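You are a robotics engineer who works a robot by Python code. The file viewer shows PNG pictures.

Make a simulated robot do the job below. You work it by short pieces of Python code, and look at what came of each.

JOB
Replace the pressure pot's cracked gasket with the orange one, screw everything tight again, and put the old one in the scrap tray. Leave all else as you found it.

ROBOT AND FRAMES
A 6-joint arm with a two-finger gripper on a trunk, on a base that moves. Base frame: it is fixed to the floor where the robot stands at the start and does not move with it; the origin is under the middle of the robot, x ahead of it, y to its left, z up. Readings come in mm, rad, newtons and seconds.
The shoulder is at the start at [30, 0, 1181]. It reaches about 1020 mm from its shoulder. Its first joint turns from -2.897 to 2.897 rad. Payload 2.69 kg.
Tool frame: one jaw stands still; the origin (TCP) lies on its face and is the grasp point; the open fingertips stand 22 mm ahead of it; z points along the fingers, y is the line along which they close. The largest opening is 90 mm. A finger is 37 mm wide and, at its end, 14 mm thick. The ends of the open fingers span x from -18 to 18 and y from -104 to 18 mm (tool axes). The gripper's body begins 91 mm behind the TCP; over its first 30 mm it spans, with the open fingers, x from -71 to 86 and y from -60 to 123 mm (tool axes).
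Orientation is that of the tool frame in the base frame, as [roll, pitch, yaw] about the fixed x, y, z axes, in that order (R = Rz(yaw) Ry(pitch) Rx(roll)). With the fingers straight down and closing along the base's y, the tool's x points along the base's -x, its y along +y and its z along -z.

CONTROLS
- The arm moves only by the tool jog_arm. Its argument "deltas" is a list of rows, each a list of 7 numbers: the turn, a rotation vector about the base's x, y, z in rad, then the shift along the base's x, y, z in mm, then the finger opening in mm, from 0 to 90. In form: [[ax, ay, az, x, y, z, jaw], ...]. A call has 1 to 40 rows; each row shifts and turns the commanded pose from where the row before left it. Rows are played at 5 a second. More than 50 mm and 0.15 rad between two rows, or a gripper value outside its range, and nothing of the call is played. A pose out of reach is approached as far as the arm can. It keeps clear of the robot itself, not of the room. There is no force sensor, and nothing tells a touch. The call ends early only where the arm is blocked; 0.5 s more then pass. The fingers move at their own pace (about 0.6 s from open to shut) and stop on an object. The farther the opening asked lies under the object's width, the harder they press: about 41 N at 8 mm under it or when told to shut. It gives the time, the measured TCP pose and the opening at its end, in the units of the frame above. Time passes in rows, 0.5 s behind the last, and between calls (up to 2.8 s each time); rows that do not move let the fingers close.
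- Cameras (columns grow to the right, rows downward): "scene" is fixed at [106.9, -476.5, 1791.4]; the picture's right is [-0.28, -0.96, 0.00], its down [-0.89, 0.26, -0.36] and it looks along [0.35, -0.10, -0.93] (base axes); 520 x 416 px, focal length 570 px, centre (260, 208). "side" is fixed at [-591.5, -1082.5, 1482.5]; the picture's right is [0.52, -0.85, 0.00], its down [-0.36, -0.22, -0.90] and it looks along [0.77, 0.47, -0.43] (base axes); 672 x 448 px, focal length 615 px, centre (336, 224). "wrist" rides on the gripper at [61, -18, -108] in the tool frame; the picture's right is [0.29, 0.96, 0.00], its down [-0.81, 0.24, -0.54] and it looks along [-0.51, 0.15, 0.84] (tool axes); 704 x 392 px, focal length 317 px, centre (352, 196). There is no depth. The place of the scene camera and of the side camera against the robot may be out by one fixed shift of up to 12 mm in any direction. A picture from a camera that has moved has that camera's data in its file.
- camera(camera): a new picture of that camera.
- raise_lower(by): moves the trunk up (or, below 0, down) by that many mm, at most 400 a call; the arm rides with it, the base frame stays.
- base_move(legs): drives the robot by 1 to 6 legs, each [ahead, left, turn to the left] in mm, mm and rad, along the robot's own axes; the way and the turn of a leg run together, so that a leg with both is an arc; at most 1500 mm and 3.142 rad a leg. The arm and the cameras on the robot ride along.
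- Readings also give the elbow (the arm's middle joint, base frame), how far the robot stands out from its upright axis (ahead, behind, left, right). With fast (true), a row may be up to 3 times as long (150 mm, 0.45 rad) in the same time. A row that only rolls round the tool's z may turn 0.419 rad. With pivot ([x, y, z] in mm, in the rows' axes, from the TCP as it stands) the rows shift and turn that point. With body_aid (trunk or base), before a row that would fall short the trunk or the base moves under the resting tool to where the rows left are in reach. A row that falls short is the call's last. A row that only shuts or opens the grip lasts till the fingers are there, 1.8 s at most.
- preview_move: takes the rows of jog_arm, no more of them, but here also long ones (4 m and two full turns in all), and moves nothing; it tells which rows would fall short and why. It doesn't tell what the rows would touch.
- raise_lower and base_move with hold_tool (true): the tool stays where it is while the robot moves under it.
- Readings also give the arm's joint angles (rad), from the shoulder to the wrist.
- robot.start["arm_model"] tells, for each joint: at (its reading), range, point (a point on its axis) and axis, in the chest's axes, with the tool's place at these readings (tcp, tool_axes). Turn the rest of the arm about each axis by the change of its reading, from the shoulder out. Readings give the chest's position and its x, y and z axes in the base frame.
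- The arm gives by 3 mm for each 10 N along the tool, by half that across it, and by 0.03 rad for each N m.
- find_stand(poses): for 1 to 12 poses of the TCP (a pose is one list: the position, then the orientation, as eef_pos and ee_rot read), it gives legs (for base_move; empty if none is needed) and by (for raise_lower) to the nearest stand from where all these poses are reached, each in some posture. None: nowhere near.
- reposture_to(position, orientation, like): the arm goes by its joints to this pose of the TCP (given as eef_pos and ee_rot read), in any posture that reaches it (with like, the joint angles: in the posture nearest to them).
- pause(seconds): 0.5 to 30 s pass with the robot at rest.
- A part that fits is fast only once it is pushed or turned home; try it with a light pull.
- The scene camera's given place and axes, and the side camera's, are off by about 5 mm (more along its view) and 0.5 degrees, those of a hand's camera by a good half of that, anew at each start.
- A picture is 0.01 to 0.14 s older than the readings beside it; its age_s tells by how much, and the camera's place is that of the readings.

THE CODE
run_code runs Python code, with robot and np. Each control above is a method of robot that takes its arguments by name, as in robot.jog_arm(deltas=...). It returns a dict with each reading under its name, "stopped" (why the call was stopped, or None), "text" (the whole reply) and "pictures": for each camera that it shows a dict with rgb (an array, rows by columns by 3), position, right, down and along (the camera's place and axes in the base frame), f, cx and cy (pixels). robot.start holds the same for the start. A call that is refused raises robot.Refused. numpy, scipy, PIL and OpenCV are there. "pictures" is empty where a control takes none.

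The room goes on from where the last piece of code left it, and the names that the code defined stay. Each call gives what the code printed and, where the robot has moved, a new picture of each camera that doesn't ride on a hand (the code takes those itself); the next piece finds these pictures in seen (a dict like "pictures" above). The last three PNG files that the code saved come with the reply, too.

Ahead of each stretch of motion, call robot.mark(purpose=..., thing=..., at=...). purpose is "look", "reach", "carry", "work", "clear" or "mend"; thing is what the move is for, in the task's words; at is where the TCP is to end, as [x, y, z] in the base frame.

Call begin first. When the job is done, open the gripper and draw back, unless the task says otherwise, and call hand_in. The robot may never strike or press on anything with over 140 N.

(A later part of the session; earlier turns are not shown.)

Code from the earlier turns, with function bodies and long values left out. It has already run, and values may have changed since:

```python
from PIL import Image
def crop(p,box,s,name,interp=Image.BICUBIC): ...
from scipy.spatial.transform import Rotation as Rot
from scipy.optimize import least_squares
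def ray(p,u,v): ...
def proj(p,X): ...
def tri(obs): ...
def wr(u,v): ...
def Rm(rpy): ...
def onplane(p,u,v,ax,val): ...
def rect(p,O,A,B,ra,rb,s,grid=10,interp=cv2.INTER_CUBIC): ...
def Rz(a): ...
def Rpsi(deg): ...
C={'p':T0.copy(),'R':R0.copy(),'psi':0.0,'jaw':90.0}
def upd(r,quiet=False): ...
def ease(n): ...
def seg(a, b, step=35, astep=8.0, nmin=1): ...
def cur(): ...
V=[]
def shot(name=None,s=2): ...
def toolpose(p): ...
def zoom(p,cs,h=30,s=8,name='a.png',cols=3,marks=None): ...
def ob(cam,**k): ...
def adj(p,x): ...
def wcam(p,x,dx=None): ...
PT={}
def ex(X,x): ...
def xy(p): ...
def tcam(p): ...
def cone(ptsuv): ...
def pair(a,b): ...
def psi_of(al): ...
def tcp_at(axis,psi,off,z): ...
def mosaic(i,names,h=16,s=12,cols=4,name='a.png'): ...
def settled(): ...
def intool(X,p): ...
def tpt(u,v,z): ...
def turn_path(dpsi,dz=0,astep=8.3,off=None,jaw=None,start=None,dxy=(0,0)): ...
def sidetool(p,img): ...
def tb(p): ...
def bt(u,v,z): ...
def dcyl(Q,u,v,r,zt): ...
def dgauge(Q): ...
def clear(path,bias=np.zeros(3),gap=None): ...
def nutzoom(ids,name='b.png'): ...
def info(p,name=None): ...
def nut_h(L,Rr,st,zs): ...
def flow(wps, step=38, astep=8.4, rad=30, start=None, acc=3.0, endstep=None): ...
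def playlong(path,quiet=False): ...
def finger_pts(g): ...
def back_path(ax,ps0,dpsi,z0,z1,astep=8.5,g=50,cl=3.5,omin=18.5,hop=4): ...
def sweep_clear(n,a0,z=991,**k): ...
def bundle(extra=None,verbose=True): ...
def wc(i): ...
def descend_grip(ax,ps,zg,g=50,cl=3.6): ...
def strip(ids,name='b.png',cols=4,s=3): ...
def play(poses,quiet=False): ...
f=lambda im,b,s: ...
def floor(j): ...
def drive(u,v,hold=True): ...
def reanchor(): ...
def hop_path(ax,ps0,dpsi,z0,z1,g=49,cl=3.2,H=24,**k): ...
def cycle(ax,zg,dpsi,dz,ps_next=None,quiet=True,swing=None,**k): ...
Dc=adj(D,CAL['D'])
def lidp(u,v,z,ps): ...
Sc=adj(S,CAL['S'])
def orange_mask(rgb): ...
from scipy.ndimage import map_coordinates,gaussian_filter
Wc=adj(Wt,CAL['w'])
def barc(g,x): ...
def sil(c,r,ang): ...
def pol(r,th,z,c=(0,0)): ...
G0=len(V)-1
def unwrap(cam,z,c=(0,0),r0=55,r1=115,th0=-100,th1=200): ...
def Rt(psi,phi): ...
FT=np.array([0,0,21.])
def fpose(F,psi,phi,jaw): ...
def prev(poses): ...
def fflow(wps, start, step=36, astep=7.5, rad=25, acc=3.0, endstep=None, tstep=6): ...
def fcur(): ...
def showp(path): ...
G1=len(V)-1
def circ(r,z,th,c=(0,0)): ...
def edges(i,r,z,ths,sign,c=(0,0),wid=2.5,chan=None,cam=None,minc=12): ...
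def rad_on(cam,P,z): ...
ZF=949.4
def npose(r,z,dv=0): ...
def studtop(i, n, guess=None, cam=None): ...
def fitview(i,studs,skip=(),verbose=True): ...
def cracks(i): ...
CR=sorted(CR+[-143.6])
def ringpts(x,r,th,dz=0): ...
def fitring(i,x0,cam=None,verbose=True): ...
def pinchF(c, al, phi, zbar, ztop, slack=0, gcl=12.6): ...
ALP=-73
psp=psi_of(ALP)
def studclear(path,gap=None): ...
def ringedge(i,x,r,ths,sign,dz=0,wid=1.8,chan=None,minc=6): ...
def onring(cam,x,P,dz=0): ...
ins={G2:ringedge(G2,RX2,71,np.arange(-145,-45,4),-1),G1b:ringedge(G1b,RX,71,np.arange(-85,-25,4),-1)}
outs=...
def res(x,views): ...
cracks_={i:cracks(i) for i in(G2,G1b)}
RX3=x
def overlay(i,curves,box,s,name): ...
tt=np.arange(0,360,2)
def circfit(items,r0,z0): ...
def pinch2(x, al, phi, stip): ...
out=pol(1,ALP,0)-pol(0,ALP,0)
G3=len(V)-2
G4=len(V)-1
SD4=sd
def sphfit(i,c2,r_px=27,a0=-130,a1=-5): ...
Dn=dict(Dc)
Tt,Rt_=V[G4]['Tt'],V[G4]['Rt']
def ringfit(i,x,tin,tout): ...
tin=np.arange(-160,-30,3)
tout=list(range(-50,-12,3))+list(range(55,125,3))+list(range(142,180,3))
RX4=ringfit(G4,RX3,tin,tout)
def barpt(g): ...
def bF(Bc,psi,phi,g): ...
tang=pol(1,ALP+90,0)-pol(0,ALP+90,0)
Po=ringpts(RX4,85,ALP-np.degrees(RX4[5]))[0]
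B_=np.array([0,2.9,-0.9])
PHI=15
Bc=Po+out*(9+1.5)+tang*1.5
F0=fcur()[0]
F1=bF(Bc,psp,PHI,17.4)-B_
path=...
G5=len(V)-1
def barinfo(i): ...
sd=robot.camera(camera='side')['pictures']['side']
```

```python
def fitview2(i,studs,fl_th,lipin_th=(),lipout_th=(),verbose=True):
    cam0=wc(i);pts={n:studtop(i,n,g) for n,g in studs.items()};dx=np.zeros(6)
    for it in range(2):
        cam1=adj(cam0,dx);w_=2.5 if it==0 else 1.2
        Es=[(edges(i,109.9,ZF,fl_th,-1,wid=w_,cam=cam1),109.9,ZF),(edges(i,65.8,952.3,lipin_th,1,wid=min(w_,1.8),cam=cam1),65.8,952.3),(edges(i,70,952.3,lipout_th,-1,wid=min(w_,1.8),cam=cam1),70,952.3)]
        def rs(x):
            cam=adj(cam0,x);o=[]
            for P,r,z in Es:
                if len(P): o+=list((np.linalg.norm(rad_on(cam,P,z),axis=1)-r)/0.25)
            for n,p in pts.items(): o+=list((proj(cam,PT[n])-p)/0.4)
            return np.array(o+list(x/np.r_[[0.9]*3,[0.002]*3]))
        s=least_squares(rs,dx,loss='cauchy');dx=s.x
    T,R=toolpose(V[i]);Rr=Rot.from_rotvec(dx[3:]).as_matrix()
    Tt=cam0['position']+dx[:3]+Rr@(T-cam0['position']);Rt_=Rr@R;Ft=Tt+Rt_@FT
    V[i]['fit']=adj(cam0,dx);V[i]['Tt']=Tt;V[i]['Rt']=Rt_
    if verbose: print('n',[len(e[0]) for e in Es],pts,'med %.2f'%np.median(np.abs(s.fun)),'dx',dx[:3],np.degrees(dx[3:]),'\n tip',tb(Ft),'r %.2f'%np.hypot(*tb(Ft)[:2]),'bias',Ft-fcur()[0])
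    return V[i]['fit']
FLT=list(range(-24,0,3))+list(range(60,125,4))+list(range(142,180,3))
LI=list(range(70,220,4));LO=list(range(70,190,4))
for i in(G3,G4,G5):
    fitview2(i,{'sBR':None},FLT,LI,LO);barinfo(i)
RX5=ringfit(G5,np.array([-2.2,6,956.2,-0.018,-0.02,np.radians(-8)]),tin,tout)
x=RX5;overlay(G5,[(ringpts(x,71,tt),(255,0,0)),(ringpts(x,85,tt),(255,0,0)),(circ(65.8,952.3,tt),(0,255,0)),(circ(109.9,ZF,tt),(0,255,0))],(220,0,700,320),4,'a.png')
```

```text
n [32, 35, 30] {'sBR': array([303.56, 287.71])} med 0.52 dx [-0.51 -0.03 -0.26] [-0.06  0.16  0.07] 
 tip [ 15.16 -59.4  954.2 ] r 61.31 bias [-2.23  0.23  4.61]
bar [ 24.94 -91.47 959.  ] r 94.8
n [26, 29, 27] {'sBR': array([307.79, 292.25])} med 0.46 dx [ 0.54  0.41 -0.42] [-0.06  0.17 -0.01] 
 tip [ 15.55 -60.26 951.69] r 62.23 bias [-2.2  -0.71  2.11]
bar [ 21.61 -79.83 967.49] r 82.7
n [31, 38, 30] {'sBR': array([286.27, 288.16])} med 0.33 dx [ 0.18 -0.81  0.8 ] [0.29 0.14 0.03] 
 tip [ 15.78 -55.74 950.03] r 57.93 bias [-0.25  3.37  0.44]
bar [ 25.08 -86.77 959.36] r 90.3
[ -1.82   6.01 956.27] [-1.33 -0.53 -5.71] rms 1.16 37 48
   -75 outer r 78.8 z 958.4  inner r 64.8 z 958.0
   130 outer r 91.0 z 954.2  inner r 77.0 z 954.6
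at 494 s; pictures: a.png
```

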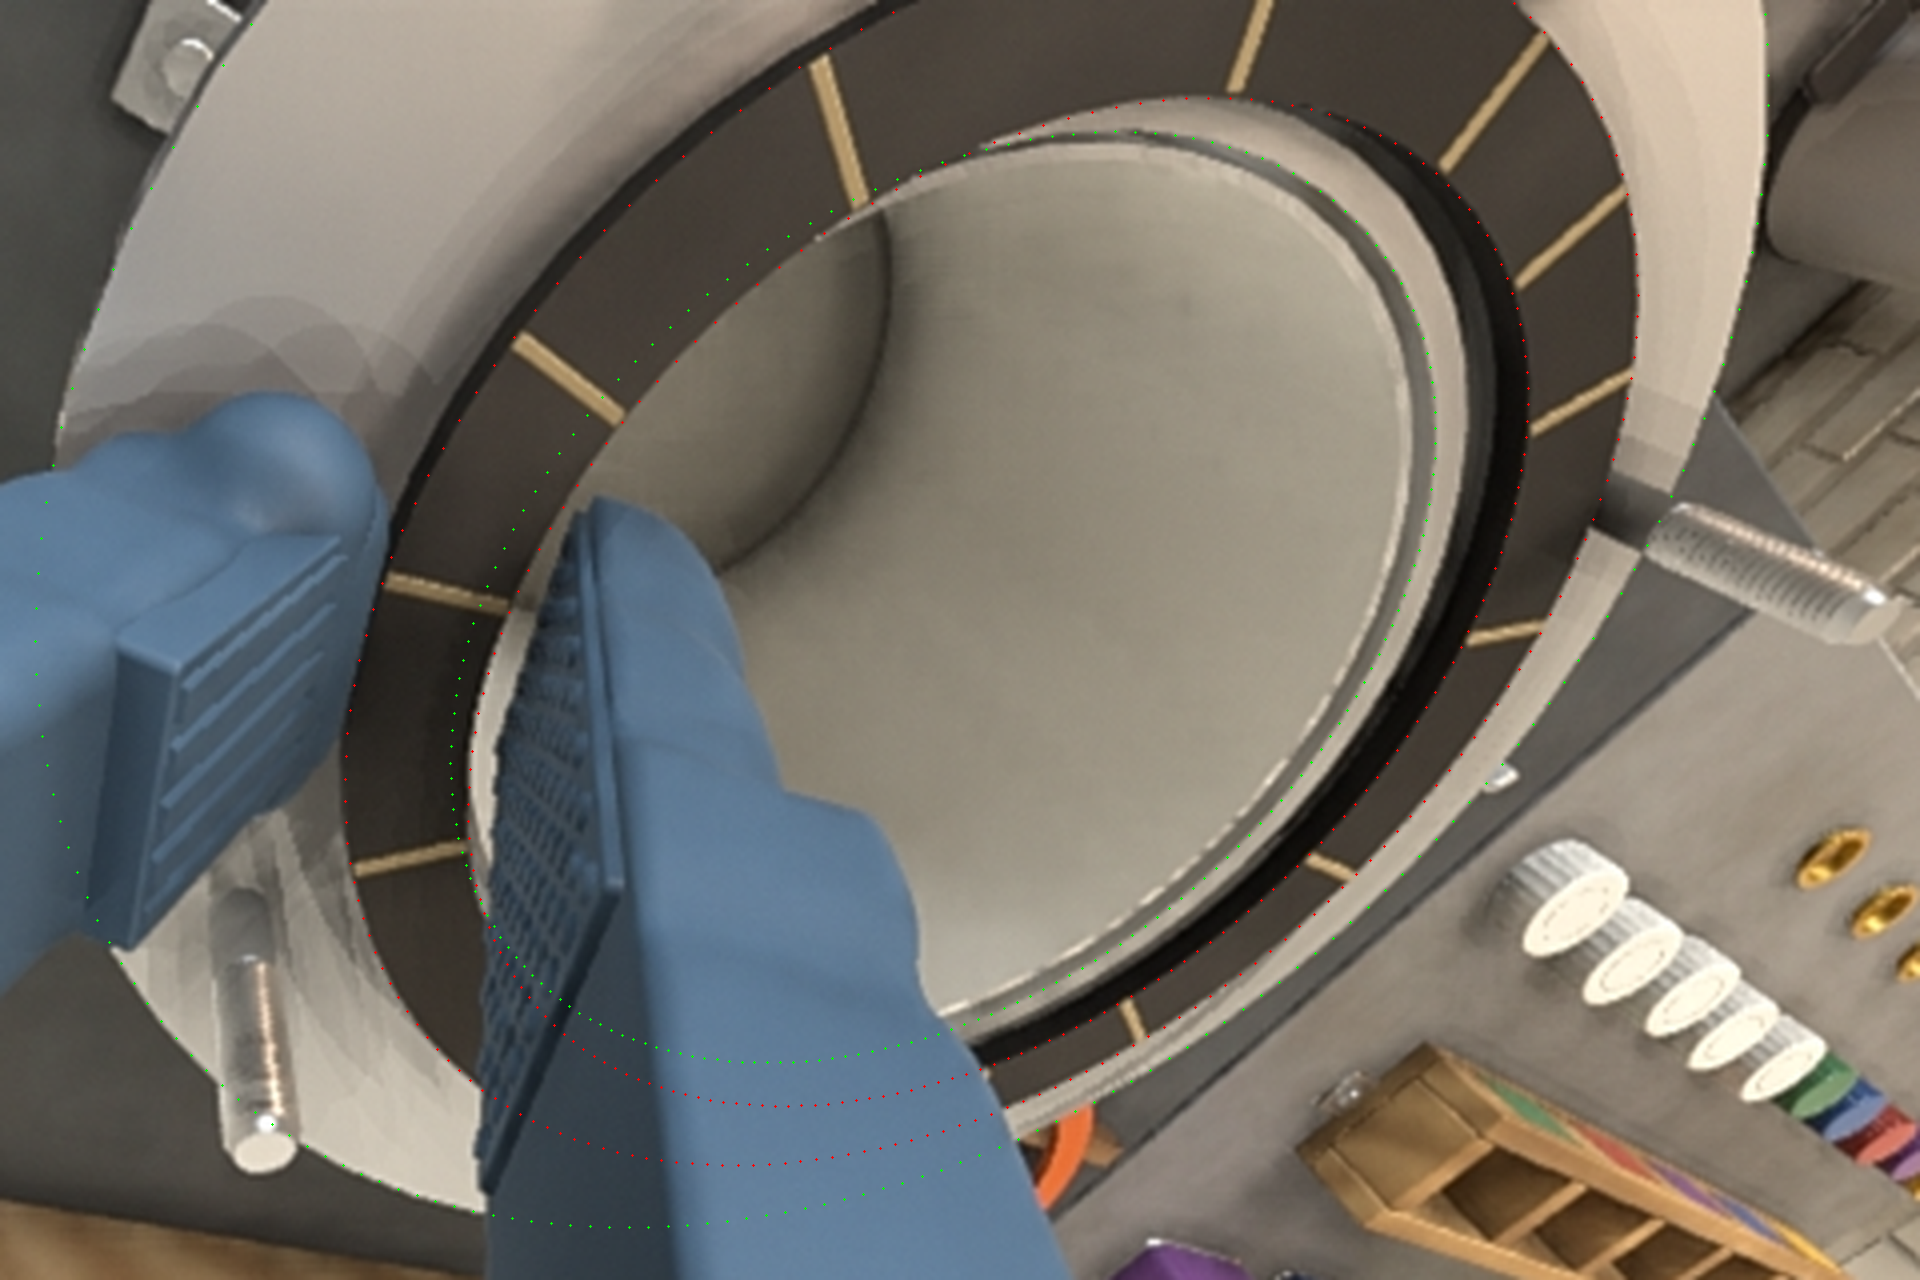

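```python
robot.mark(purpose='work',thing='cracked gasket',at=[float(x) for x in C['p']+[0,0,8]])
F0=fcur()[0]
play([fpose(F0-out*a+[0,0,b],psp,PHI,18) for a,b in((1.5,0.3),(3.2,0.5),(4.6,0.7),(5.3,1.3),(5.4,3),(5.4,5.2),(5.4,7.4),(5.4,8.5))])
shot('c.png');info(V[-1]);G6=len(V)-1
fitview2(G6,{'sBR':None},FLT,LI,LO);barinfo(G6)
x=RX5.copy();x[2]+=3;x[3]-=0.035
RX6=ringfit(G6,x,tin,tout)
x=RX6;overlay(G6,[(ringpts(x,71,tt),(255,0,0)),(ringpts(x,85,tt),(255,0,0))],(220,0,700,320),3,'b.png')
crop(V[-1],(250,70,420,240),7,'a.png')
```

```text
t496.3 pos [ 329.8 -454.9  977.9] psi -5.7 err [ 0.79  0.14 -0.47] rot err(deg) [-0.44 -0.3  -0.35] gap 19.5 q1 0.55 q7 -0.74 
   settled [ 327.4  -453.95  977.51] err [-1.62  1.09 -0.86] yaw err -0.14 
n [31, 37, 30] {'sBR': array([276.04, 274.01])} med 0.41 dx [1.31 0.41 0.12] [-0.1   0.13 -0.01] 
 tip [ 14.83 -52.64 957.11] r 54.68 bias [-0.43  1.21 -0.97]
bar [ 24.75 -85.59 965.73] r 89.1
[ -1.95   6.89 959.33] [-3.08 -1.64 -5.47] rms 1.40 41 48
   -75 outer r 77.7 z 964.3  inner r 63.8 z 963.5
   130 outer r 91.7 z 954.2  inner r 77.7 z 955.1
at 496 s; pictures: scene, side, c.png, b.png, a.png
```

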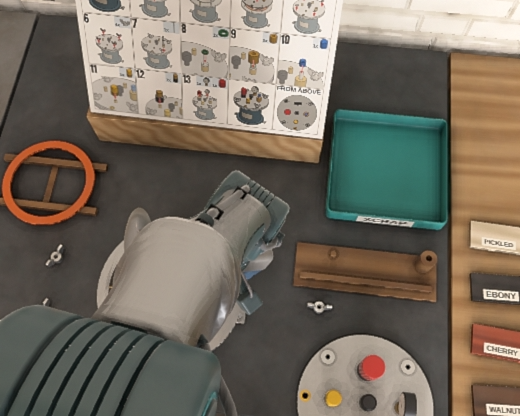

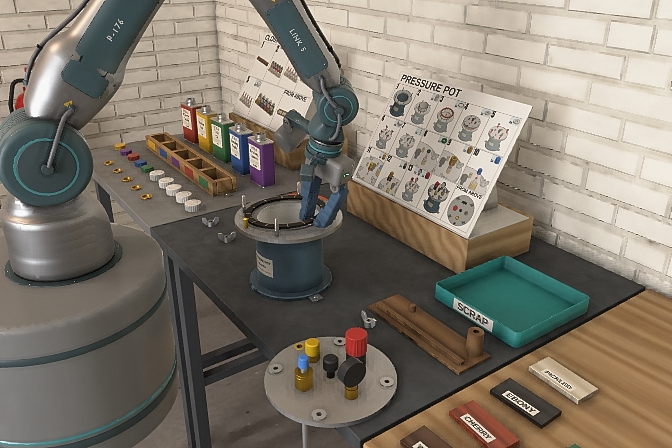

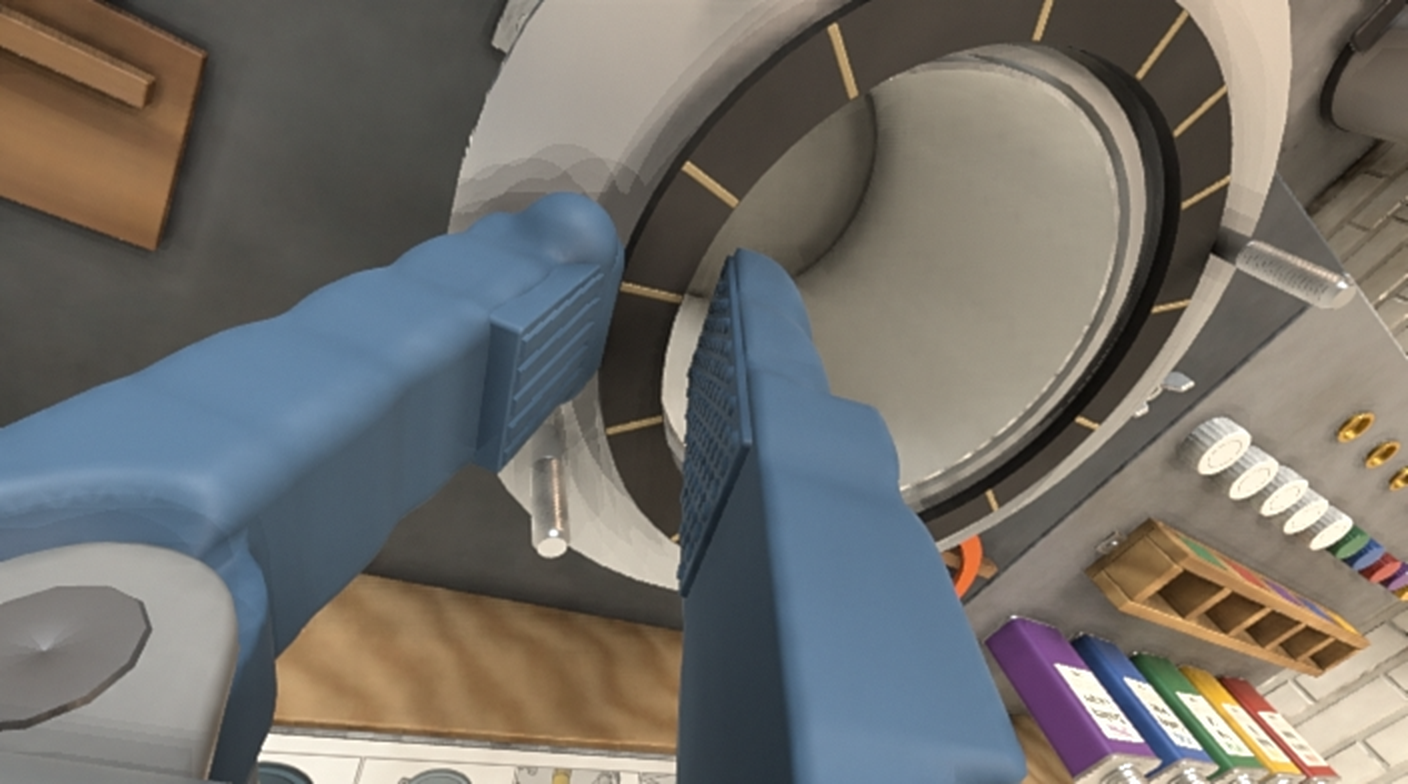

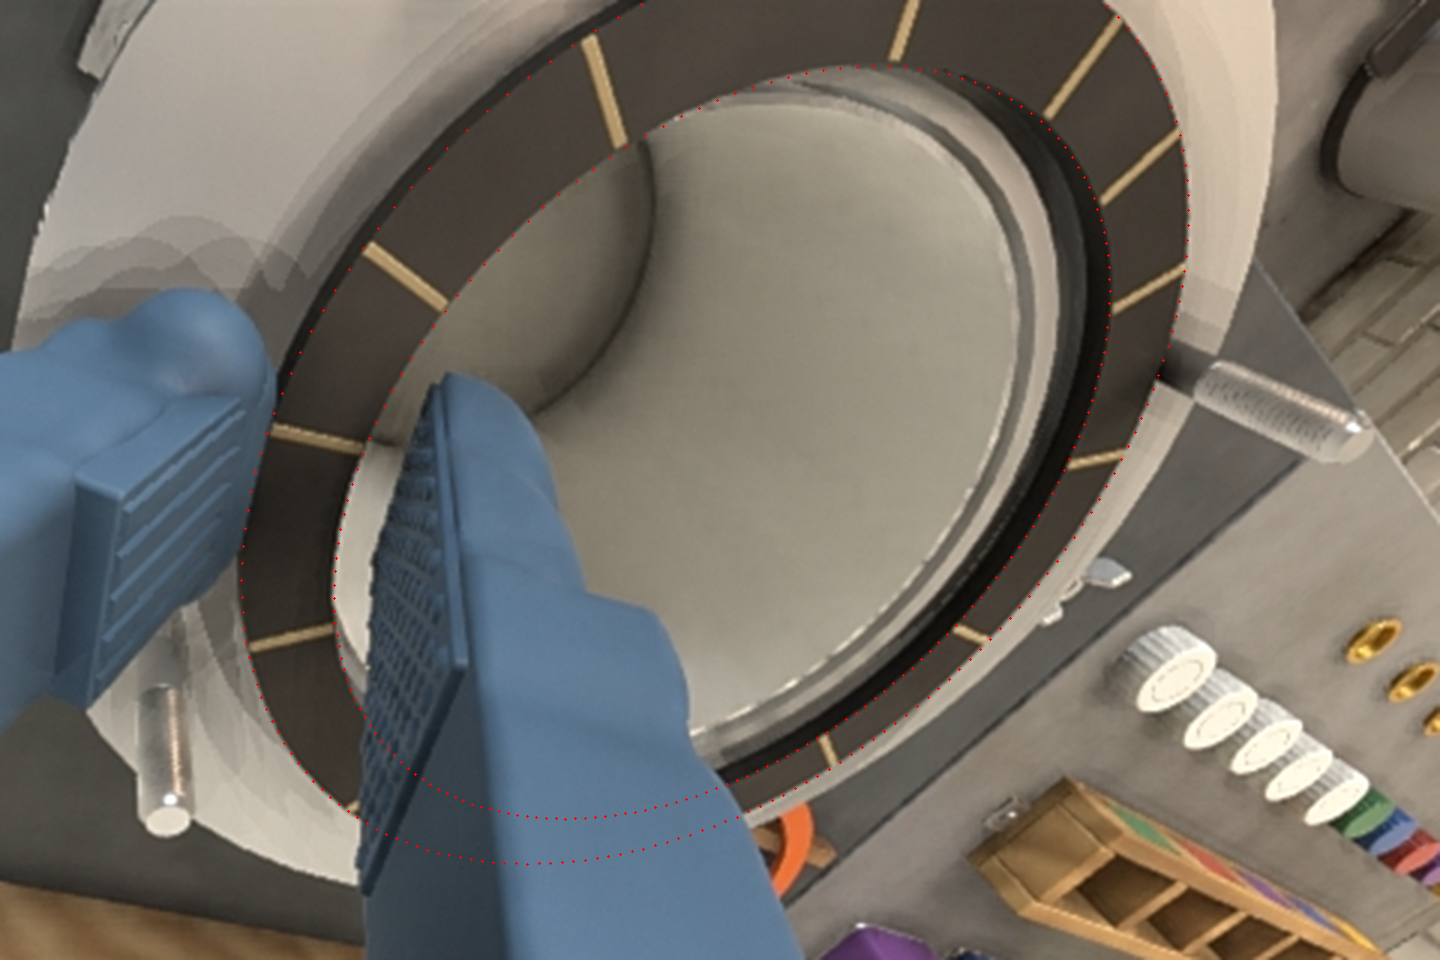

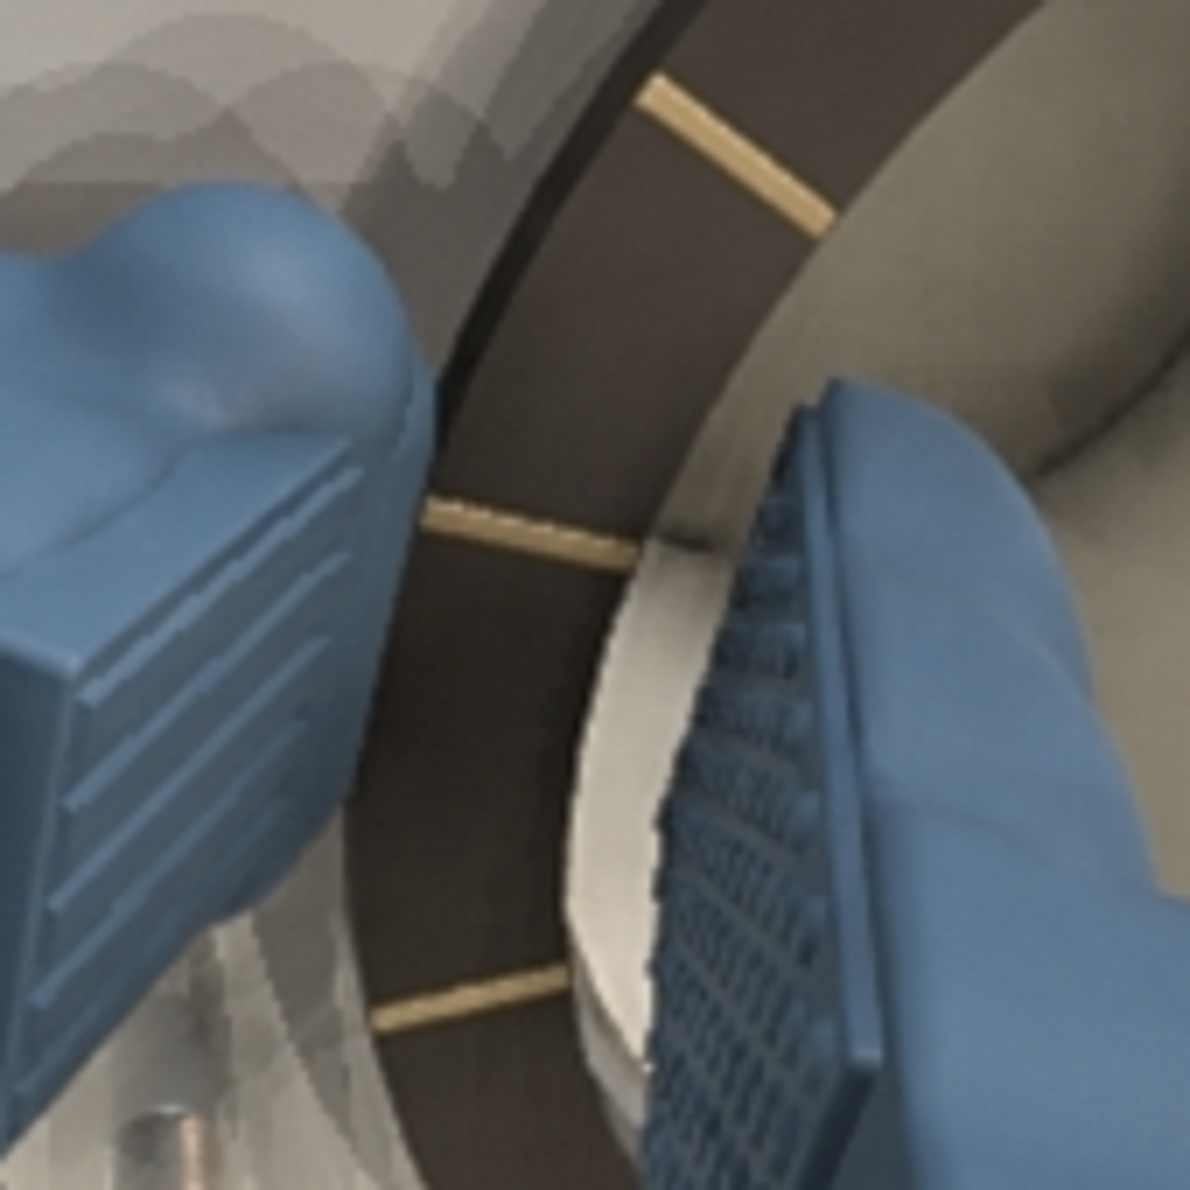

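```python
F0=fcur()[0]
play([fpose(F0+out*a+[0,0,b],psp,PHI,j) for a,b,j in((0,0,13.5),(3.2,-0.8,13.5),(3.2,-0.8,9),(6.2,-1.6,9),(6.2,-1.6,4),(8.3,-1.6,4))])
shot('c.png');info(V[-1]);G7=len(V)-1
fitview2(G7,{'sBR':None},FLT,LI,LO);barinfo(G7)
RX7=ringfit(G7,RX6,tin,tout)
x=RX7;overlay(G7,[(ringpts(x,71,tt),(255,0,0)),(ringpts(x,85,tt),(255,0,0))],(220,0,700,320),3,'b.png')
crop(V[-1],(250,70,420,240),7,'a.png')
```

```text
t498.2 pos [ 329.3 -461.   976.7] psi -5.7 err [ 1.09  2.34 -0.07] rot err(deg) [-0.22  0.08 -0.41] gap 13.2 q1 0.57 q7 -0.74 
   settled [ 326.32 -459.4   976.36] err [-1.89  3.94 -0.41] yaw err -0.28 
n [31, 34, 30] {'sBR': array([289.8 , 277.28])} med 0.43 dx [1.16 0.15 0.48] [-0.02  0.11 -0.03] 
 tip [ 15.78 -58.2  956.42] r 60.30 bias [-0.9   4.   -0.06]
bar [ 24.02 -85.71 967.89] r 89.0
[ -2.16   6.27 960.77] [-3.95 -2.08 -5.94] rms 1.25 23 46
   -75 outer r 78.2 z 967.1  inner r 64.3 z 966.1
   130 outer r 91.2 z 954.2  inner r 77.2 z 955.3
at 498 s; pictures: scene, side, c.png, b.png, a.png
```

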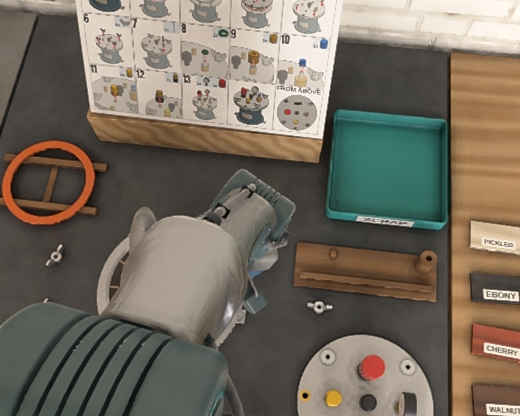

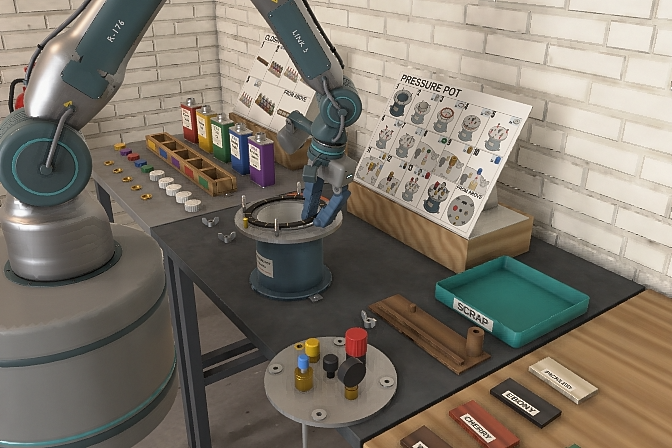

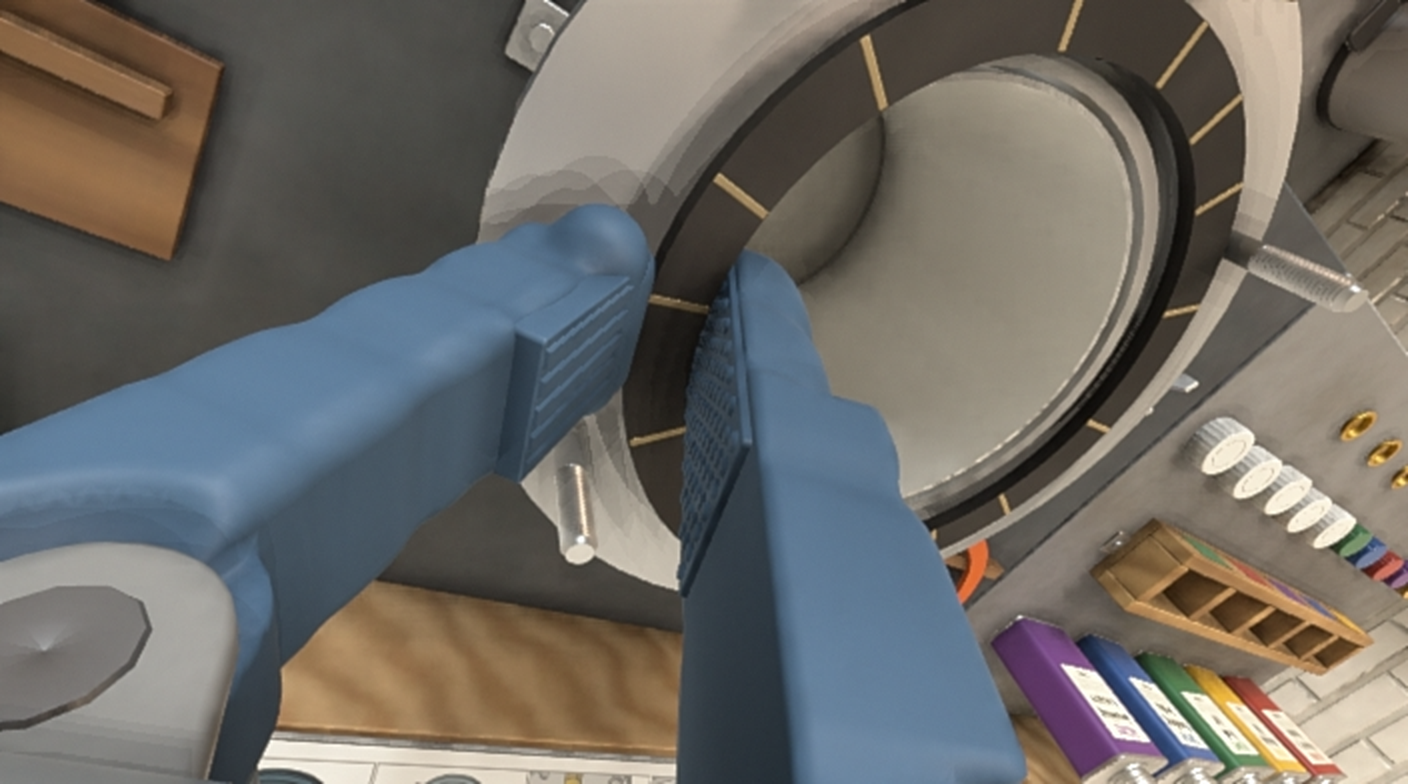

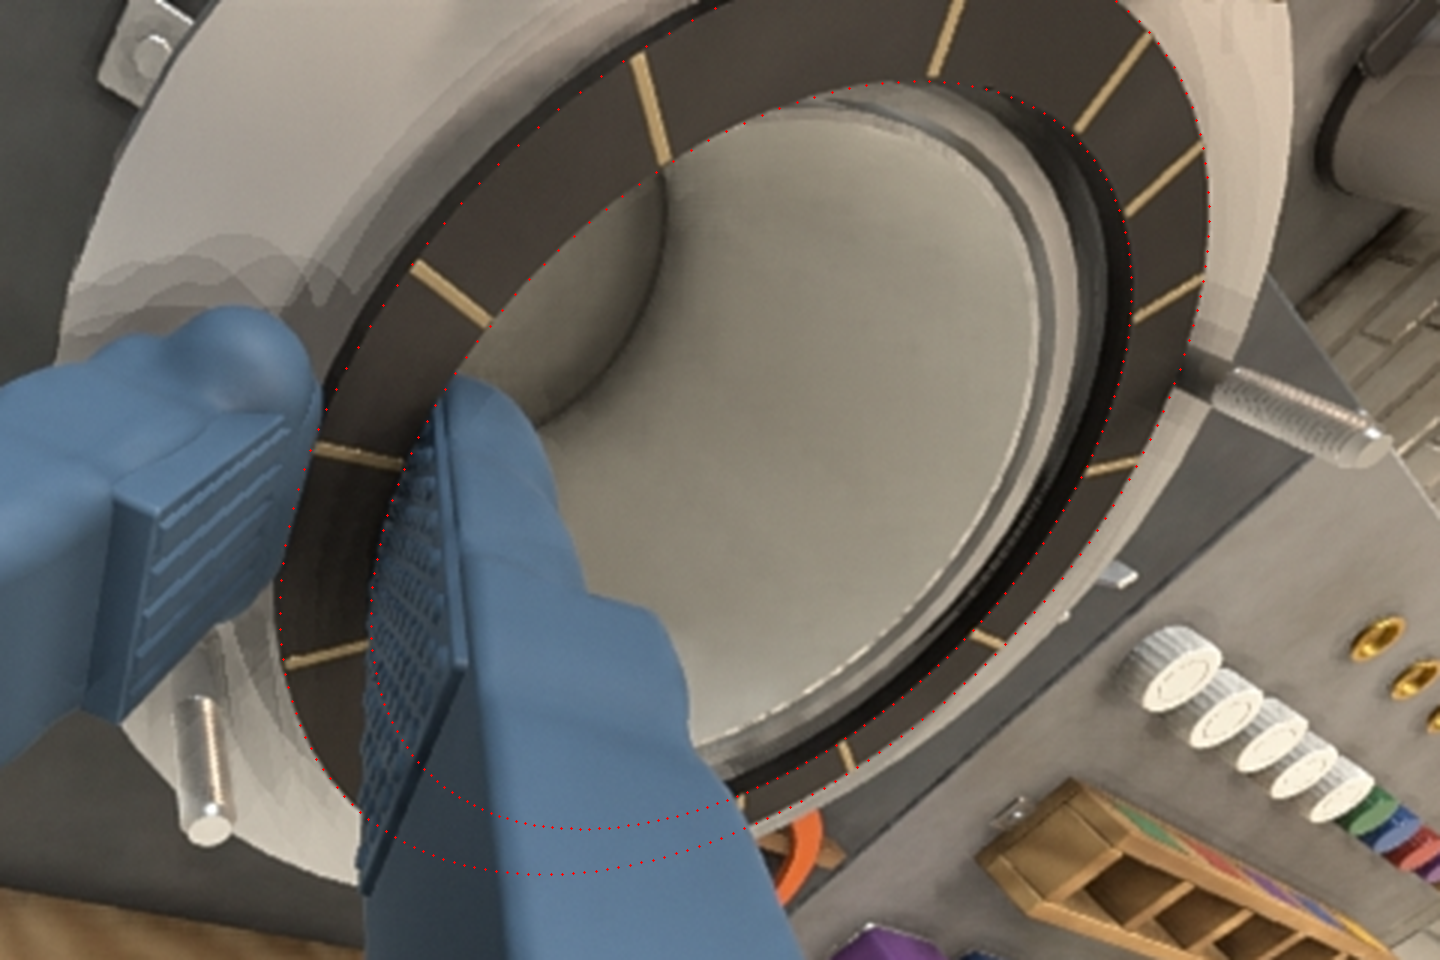

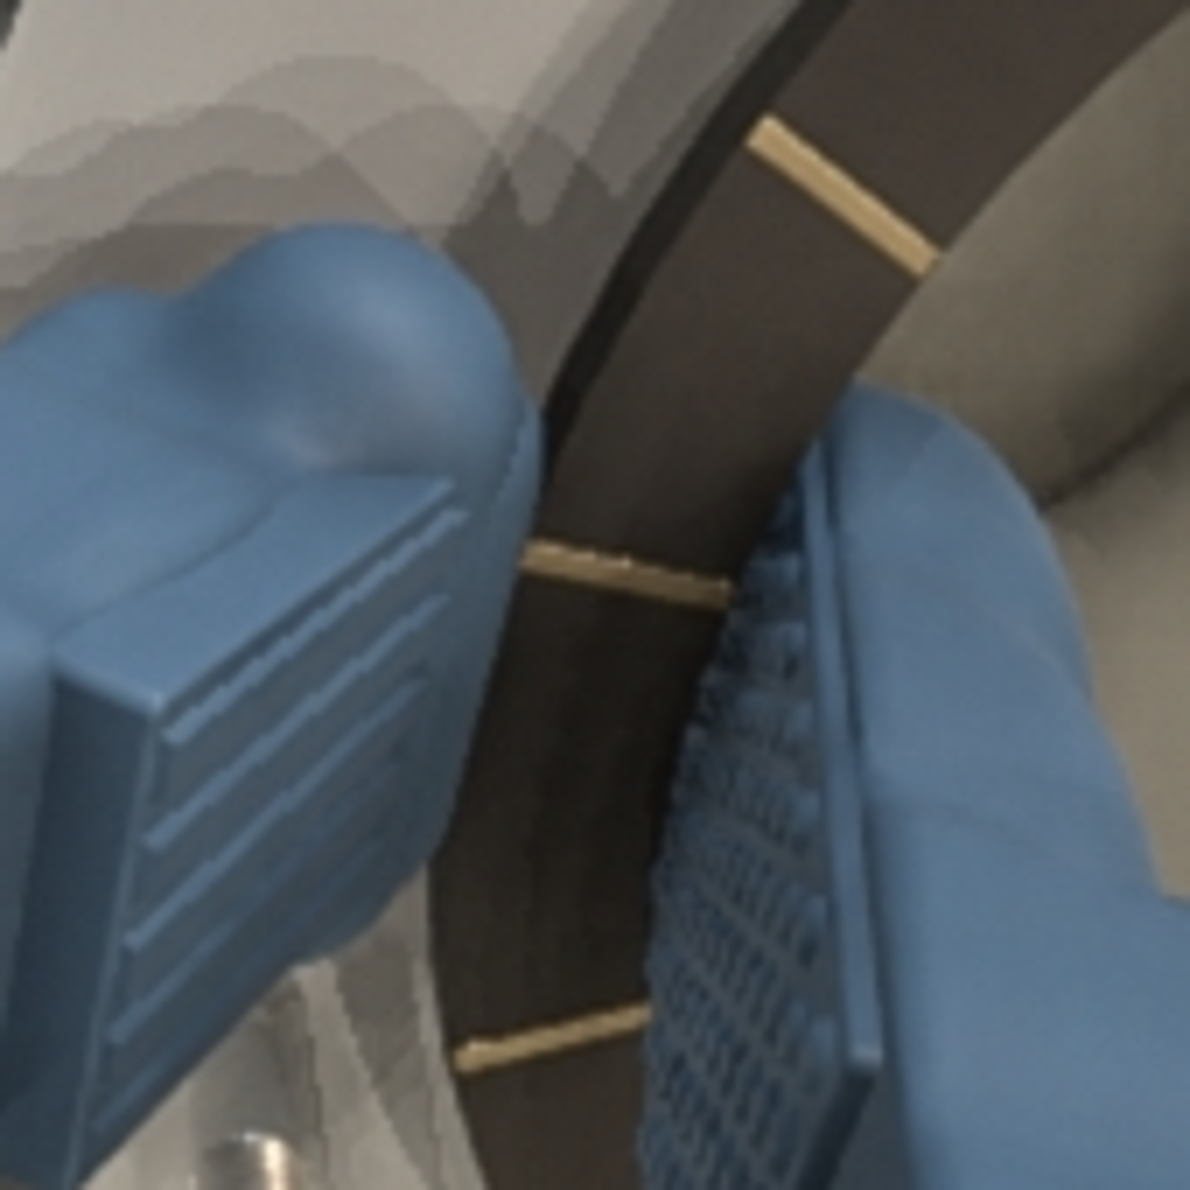

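```python
robot.mark(purpose='carry',thing='cracked gasket',at=[float(x) for x in bt(262,-290,825)])
st=fcur();sh=bt(2,-5.5,0)-bt(0,0,0)
path=fflow([(st[0]+sh+[0,0,8],psp,18,4),(st[0]+sh+[0,0,62],psp,19.5,4)],st,step=13,tstep=1.2,rad=5,acc=3,endstep=2)
showp(path);play(path)
shot('c.png');info(V[-1]);G8=len(V)-1
T7,R7=V[G7]['Tt'],V[G7]['Rt']
def ring_to_tool(x,T,R):
    O=ringpts(x,0,0)[0];A=ringpts(x,1,0)[0]-O;B=ringpts(x,1,90)[0]-O
    return R.T@(O-T),R.T@np.stack([A,B,np.cross(A,B)],1)
def ring_from_tool(H,T,R):
    Tb=np.stack([bt(1,0,0)-bt(0,0,0),bt(0,1,0)-bt(0,0,0),[0,0,1]],1)
    return np.r_[tb(T+R@H[0]),Rot.from_matrix(Tb.T@R@H[1]).as_rotvec()]
H7=ring_to_tool(RX7,T7,R7);print(H7[0],H7[1][:,2])
V[G8]['fit']=wc(G8);T8,R8=toolpose(V[G8]);x=ring_from_tool(H7,T8,R8);print(x[:3],np.degrees(x[3:]))
overlay(G8,[(ringpts(x,71,tt),(255,0,0)),(ringpts(x,85,tt),(255,0,0))],(220,0,700,320),3,'b.png')
```

```text
[ 18.42 -62.27 957.54] -5.7 15.4 4.0
[ 18.95 -63.72 959.65] -5.7 16.2 4.0
[ 19.73 -65.87 963.38] -5.7 17.4 4.0
[ 20.15 -67.05 973.33] -5.7 18.2 4.0
[ 20.15 -67.05 986.23] -5.7 18.6 4.0
[ 20.15 -67.05 999.13] -5.7 19.0 4.0
[  20.15  -67.05 1012.03] -5.7 19.3 4.0
[  20.15  -67.05 1018.48] -5.7 19.5 4.0
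t500.2 pos [ 327.8 -469.8 1036.4] psi -5.7 err [-0.01  0.94 -1.87] rot err(deg) [-0.49 -0.05 -0.35] gap 13.2 q1 0.61 q7 -0.76 
   settled [ 326.56 -467.95 1036.33] err [-1.25  2.79 -1.93] yaw err -0.39 
[-1.3  65.78 34.02] [ 0.01  0.33 -0.94]
[   0.31   -0.96 1026.15] [ 0.34 -0.63 -6.05]
at 500 s; pictures: scene, side, c.png, b.png
```

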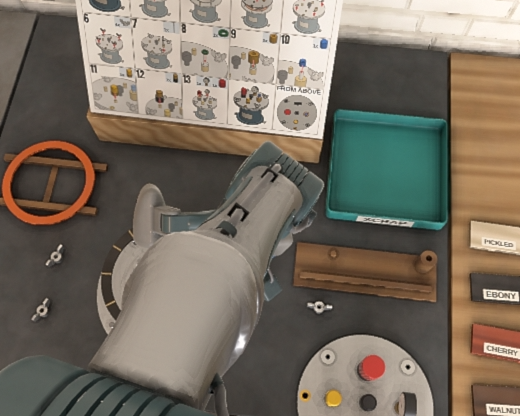

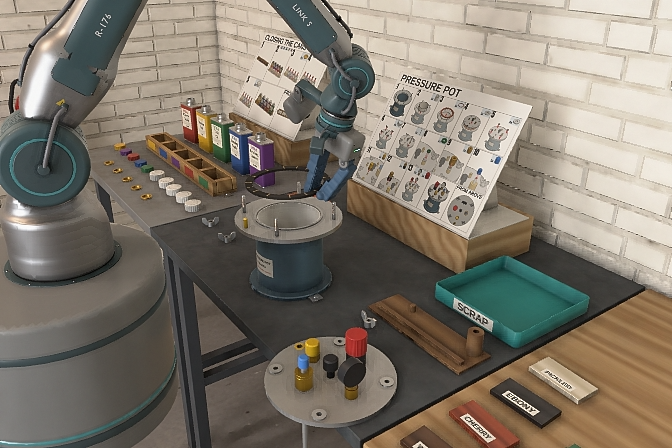

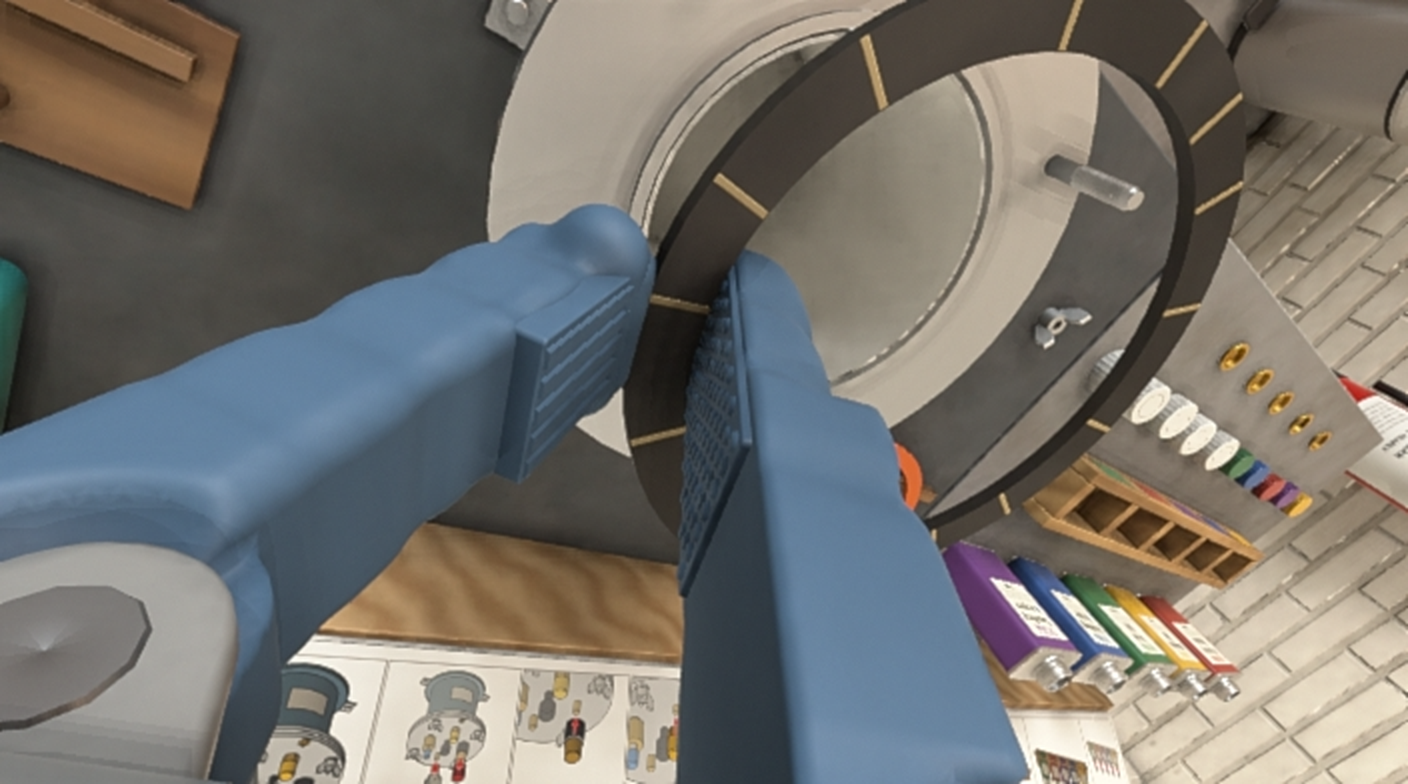

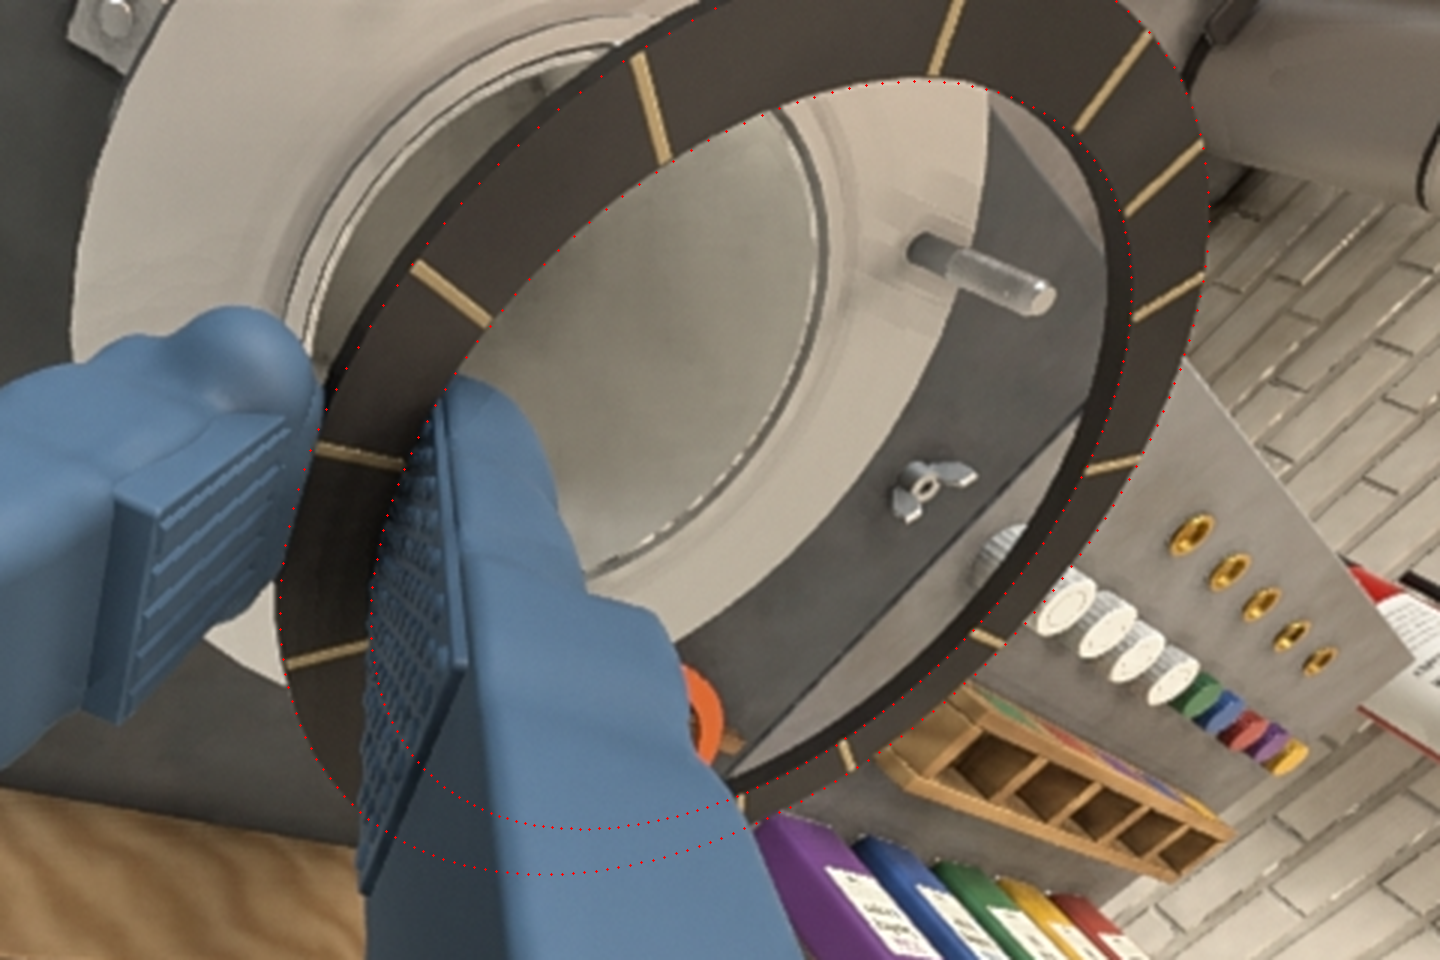

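```python
sc=robot.camera(camera='scene')['pictures']['scene'];Sn=dict(Sc);Sn['rgb']=sc['rgb']
sd=robot.camera(camera='side')['pictures']['side'];Dn=dict(Dc);Dn['rgb']=sd['rgb']
Av=bt(0,-1,0)-bt(0,0,0);Au=bt(-1,0,0)-bt(0,0,0)
Image.fromarray(np.hstack([rect(Sn,bt(0,0,830),Av,Au,(190,470),(-440,-170),3.2),rect(Dn,bt(0,0,830),Av,Au,(190,470),(-440,-170),3.2)])).save('a.png')
print([tb(PT[n]) for n in('t1','t2','t3','t4')])
# manual corners
for nm,a,b in(('box top right front',(968/3,415/3),(935/2,478/2)),('box bottom right front',(955/3,488/3),(931/2,540/2)),('box top left front',(262/3,345/3),(703/2,365/2))):
    X,e=tri([(Sc,*a),(Dc,*b)]);print(nm,tb(X),e)
print('board top right',tb(onplane(Dc,532,105,2,1100)))
Vv=bt(0,1,0)-bt(0,0,0)
Image.fromarray(rect(Dn,bt(0,-212,0),bt(1,0,0)-bt(0,0,0),[0,0,-1],(250,560),(-1200,-780),2.5,grid=20)).save('b.png')
Image.fromarray(rect(V[G0]['fit'],bt(0,0,830),Av,Au,(190,470),(-440,-170),3.2)).save('c.png')
```

```text
[array([ 415.  , -235.49,  828.19]), array([ 203.21, -232.3 ,  828.32]), array([ 201.65, -444.75,  831.94]), array([ 410.07, -447.41,  832.52])]
box top right front [ 313.54 -209.7   890.86] [array([-0.4,  0.5]), array([ 0.5, -0.2])]
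box bottom right front [ 306.7  -212.42  816.78] [array([ 1.4, -1.8]), array([-1.9,  0.7])]
box top left front [327.37 223.61 875.03] [array([ 1. , -1.3]), array([-1.1,  0.3])]
board top right [ 645.88  -77.68 1100.  ]
at 500 s; pictures: a.png, b.png, c.png
```

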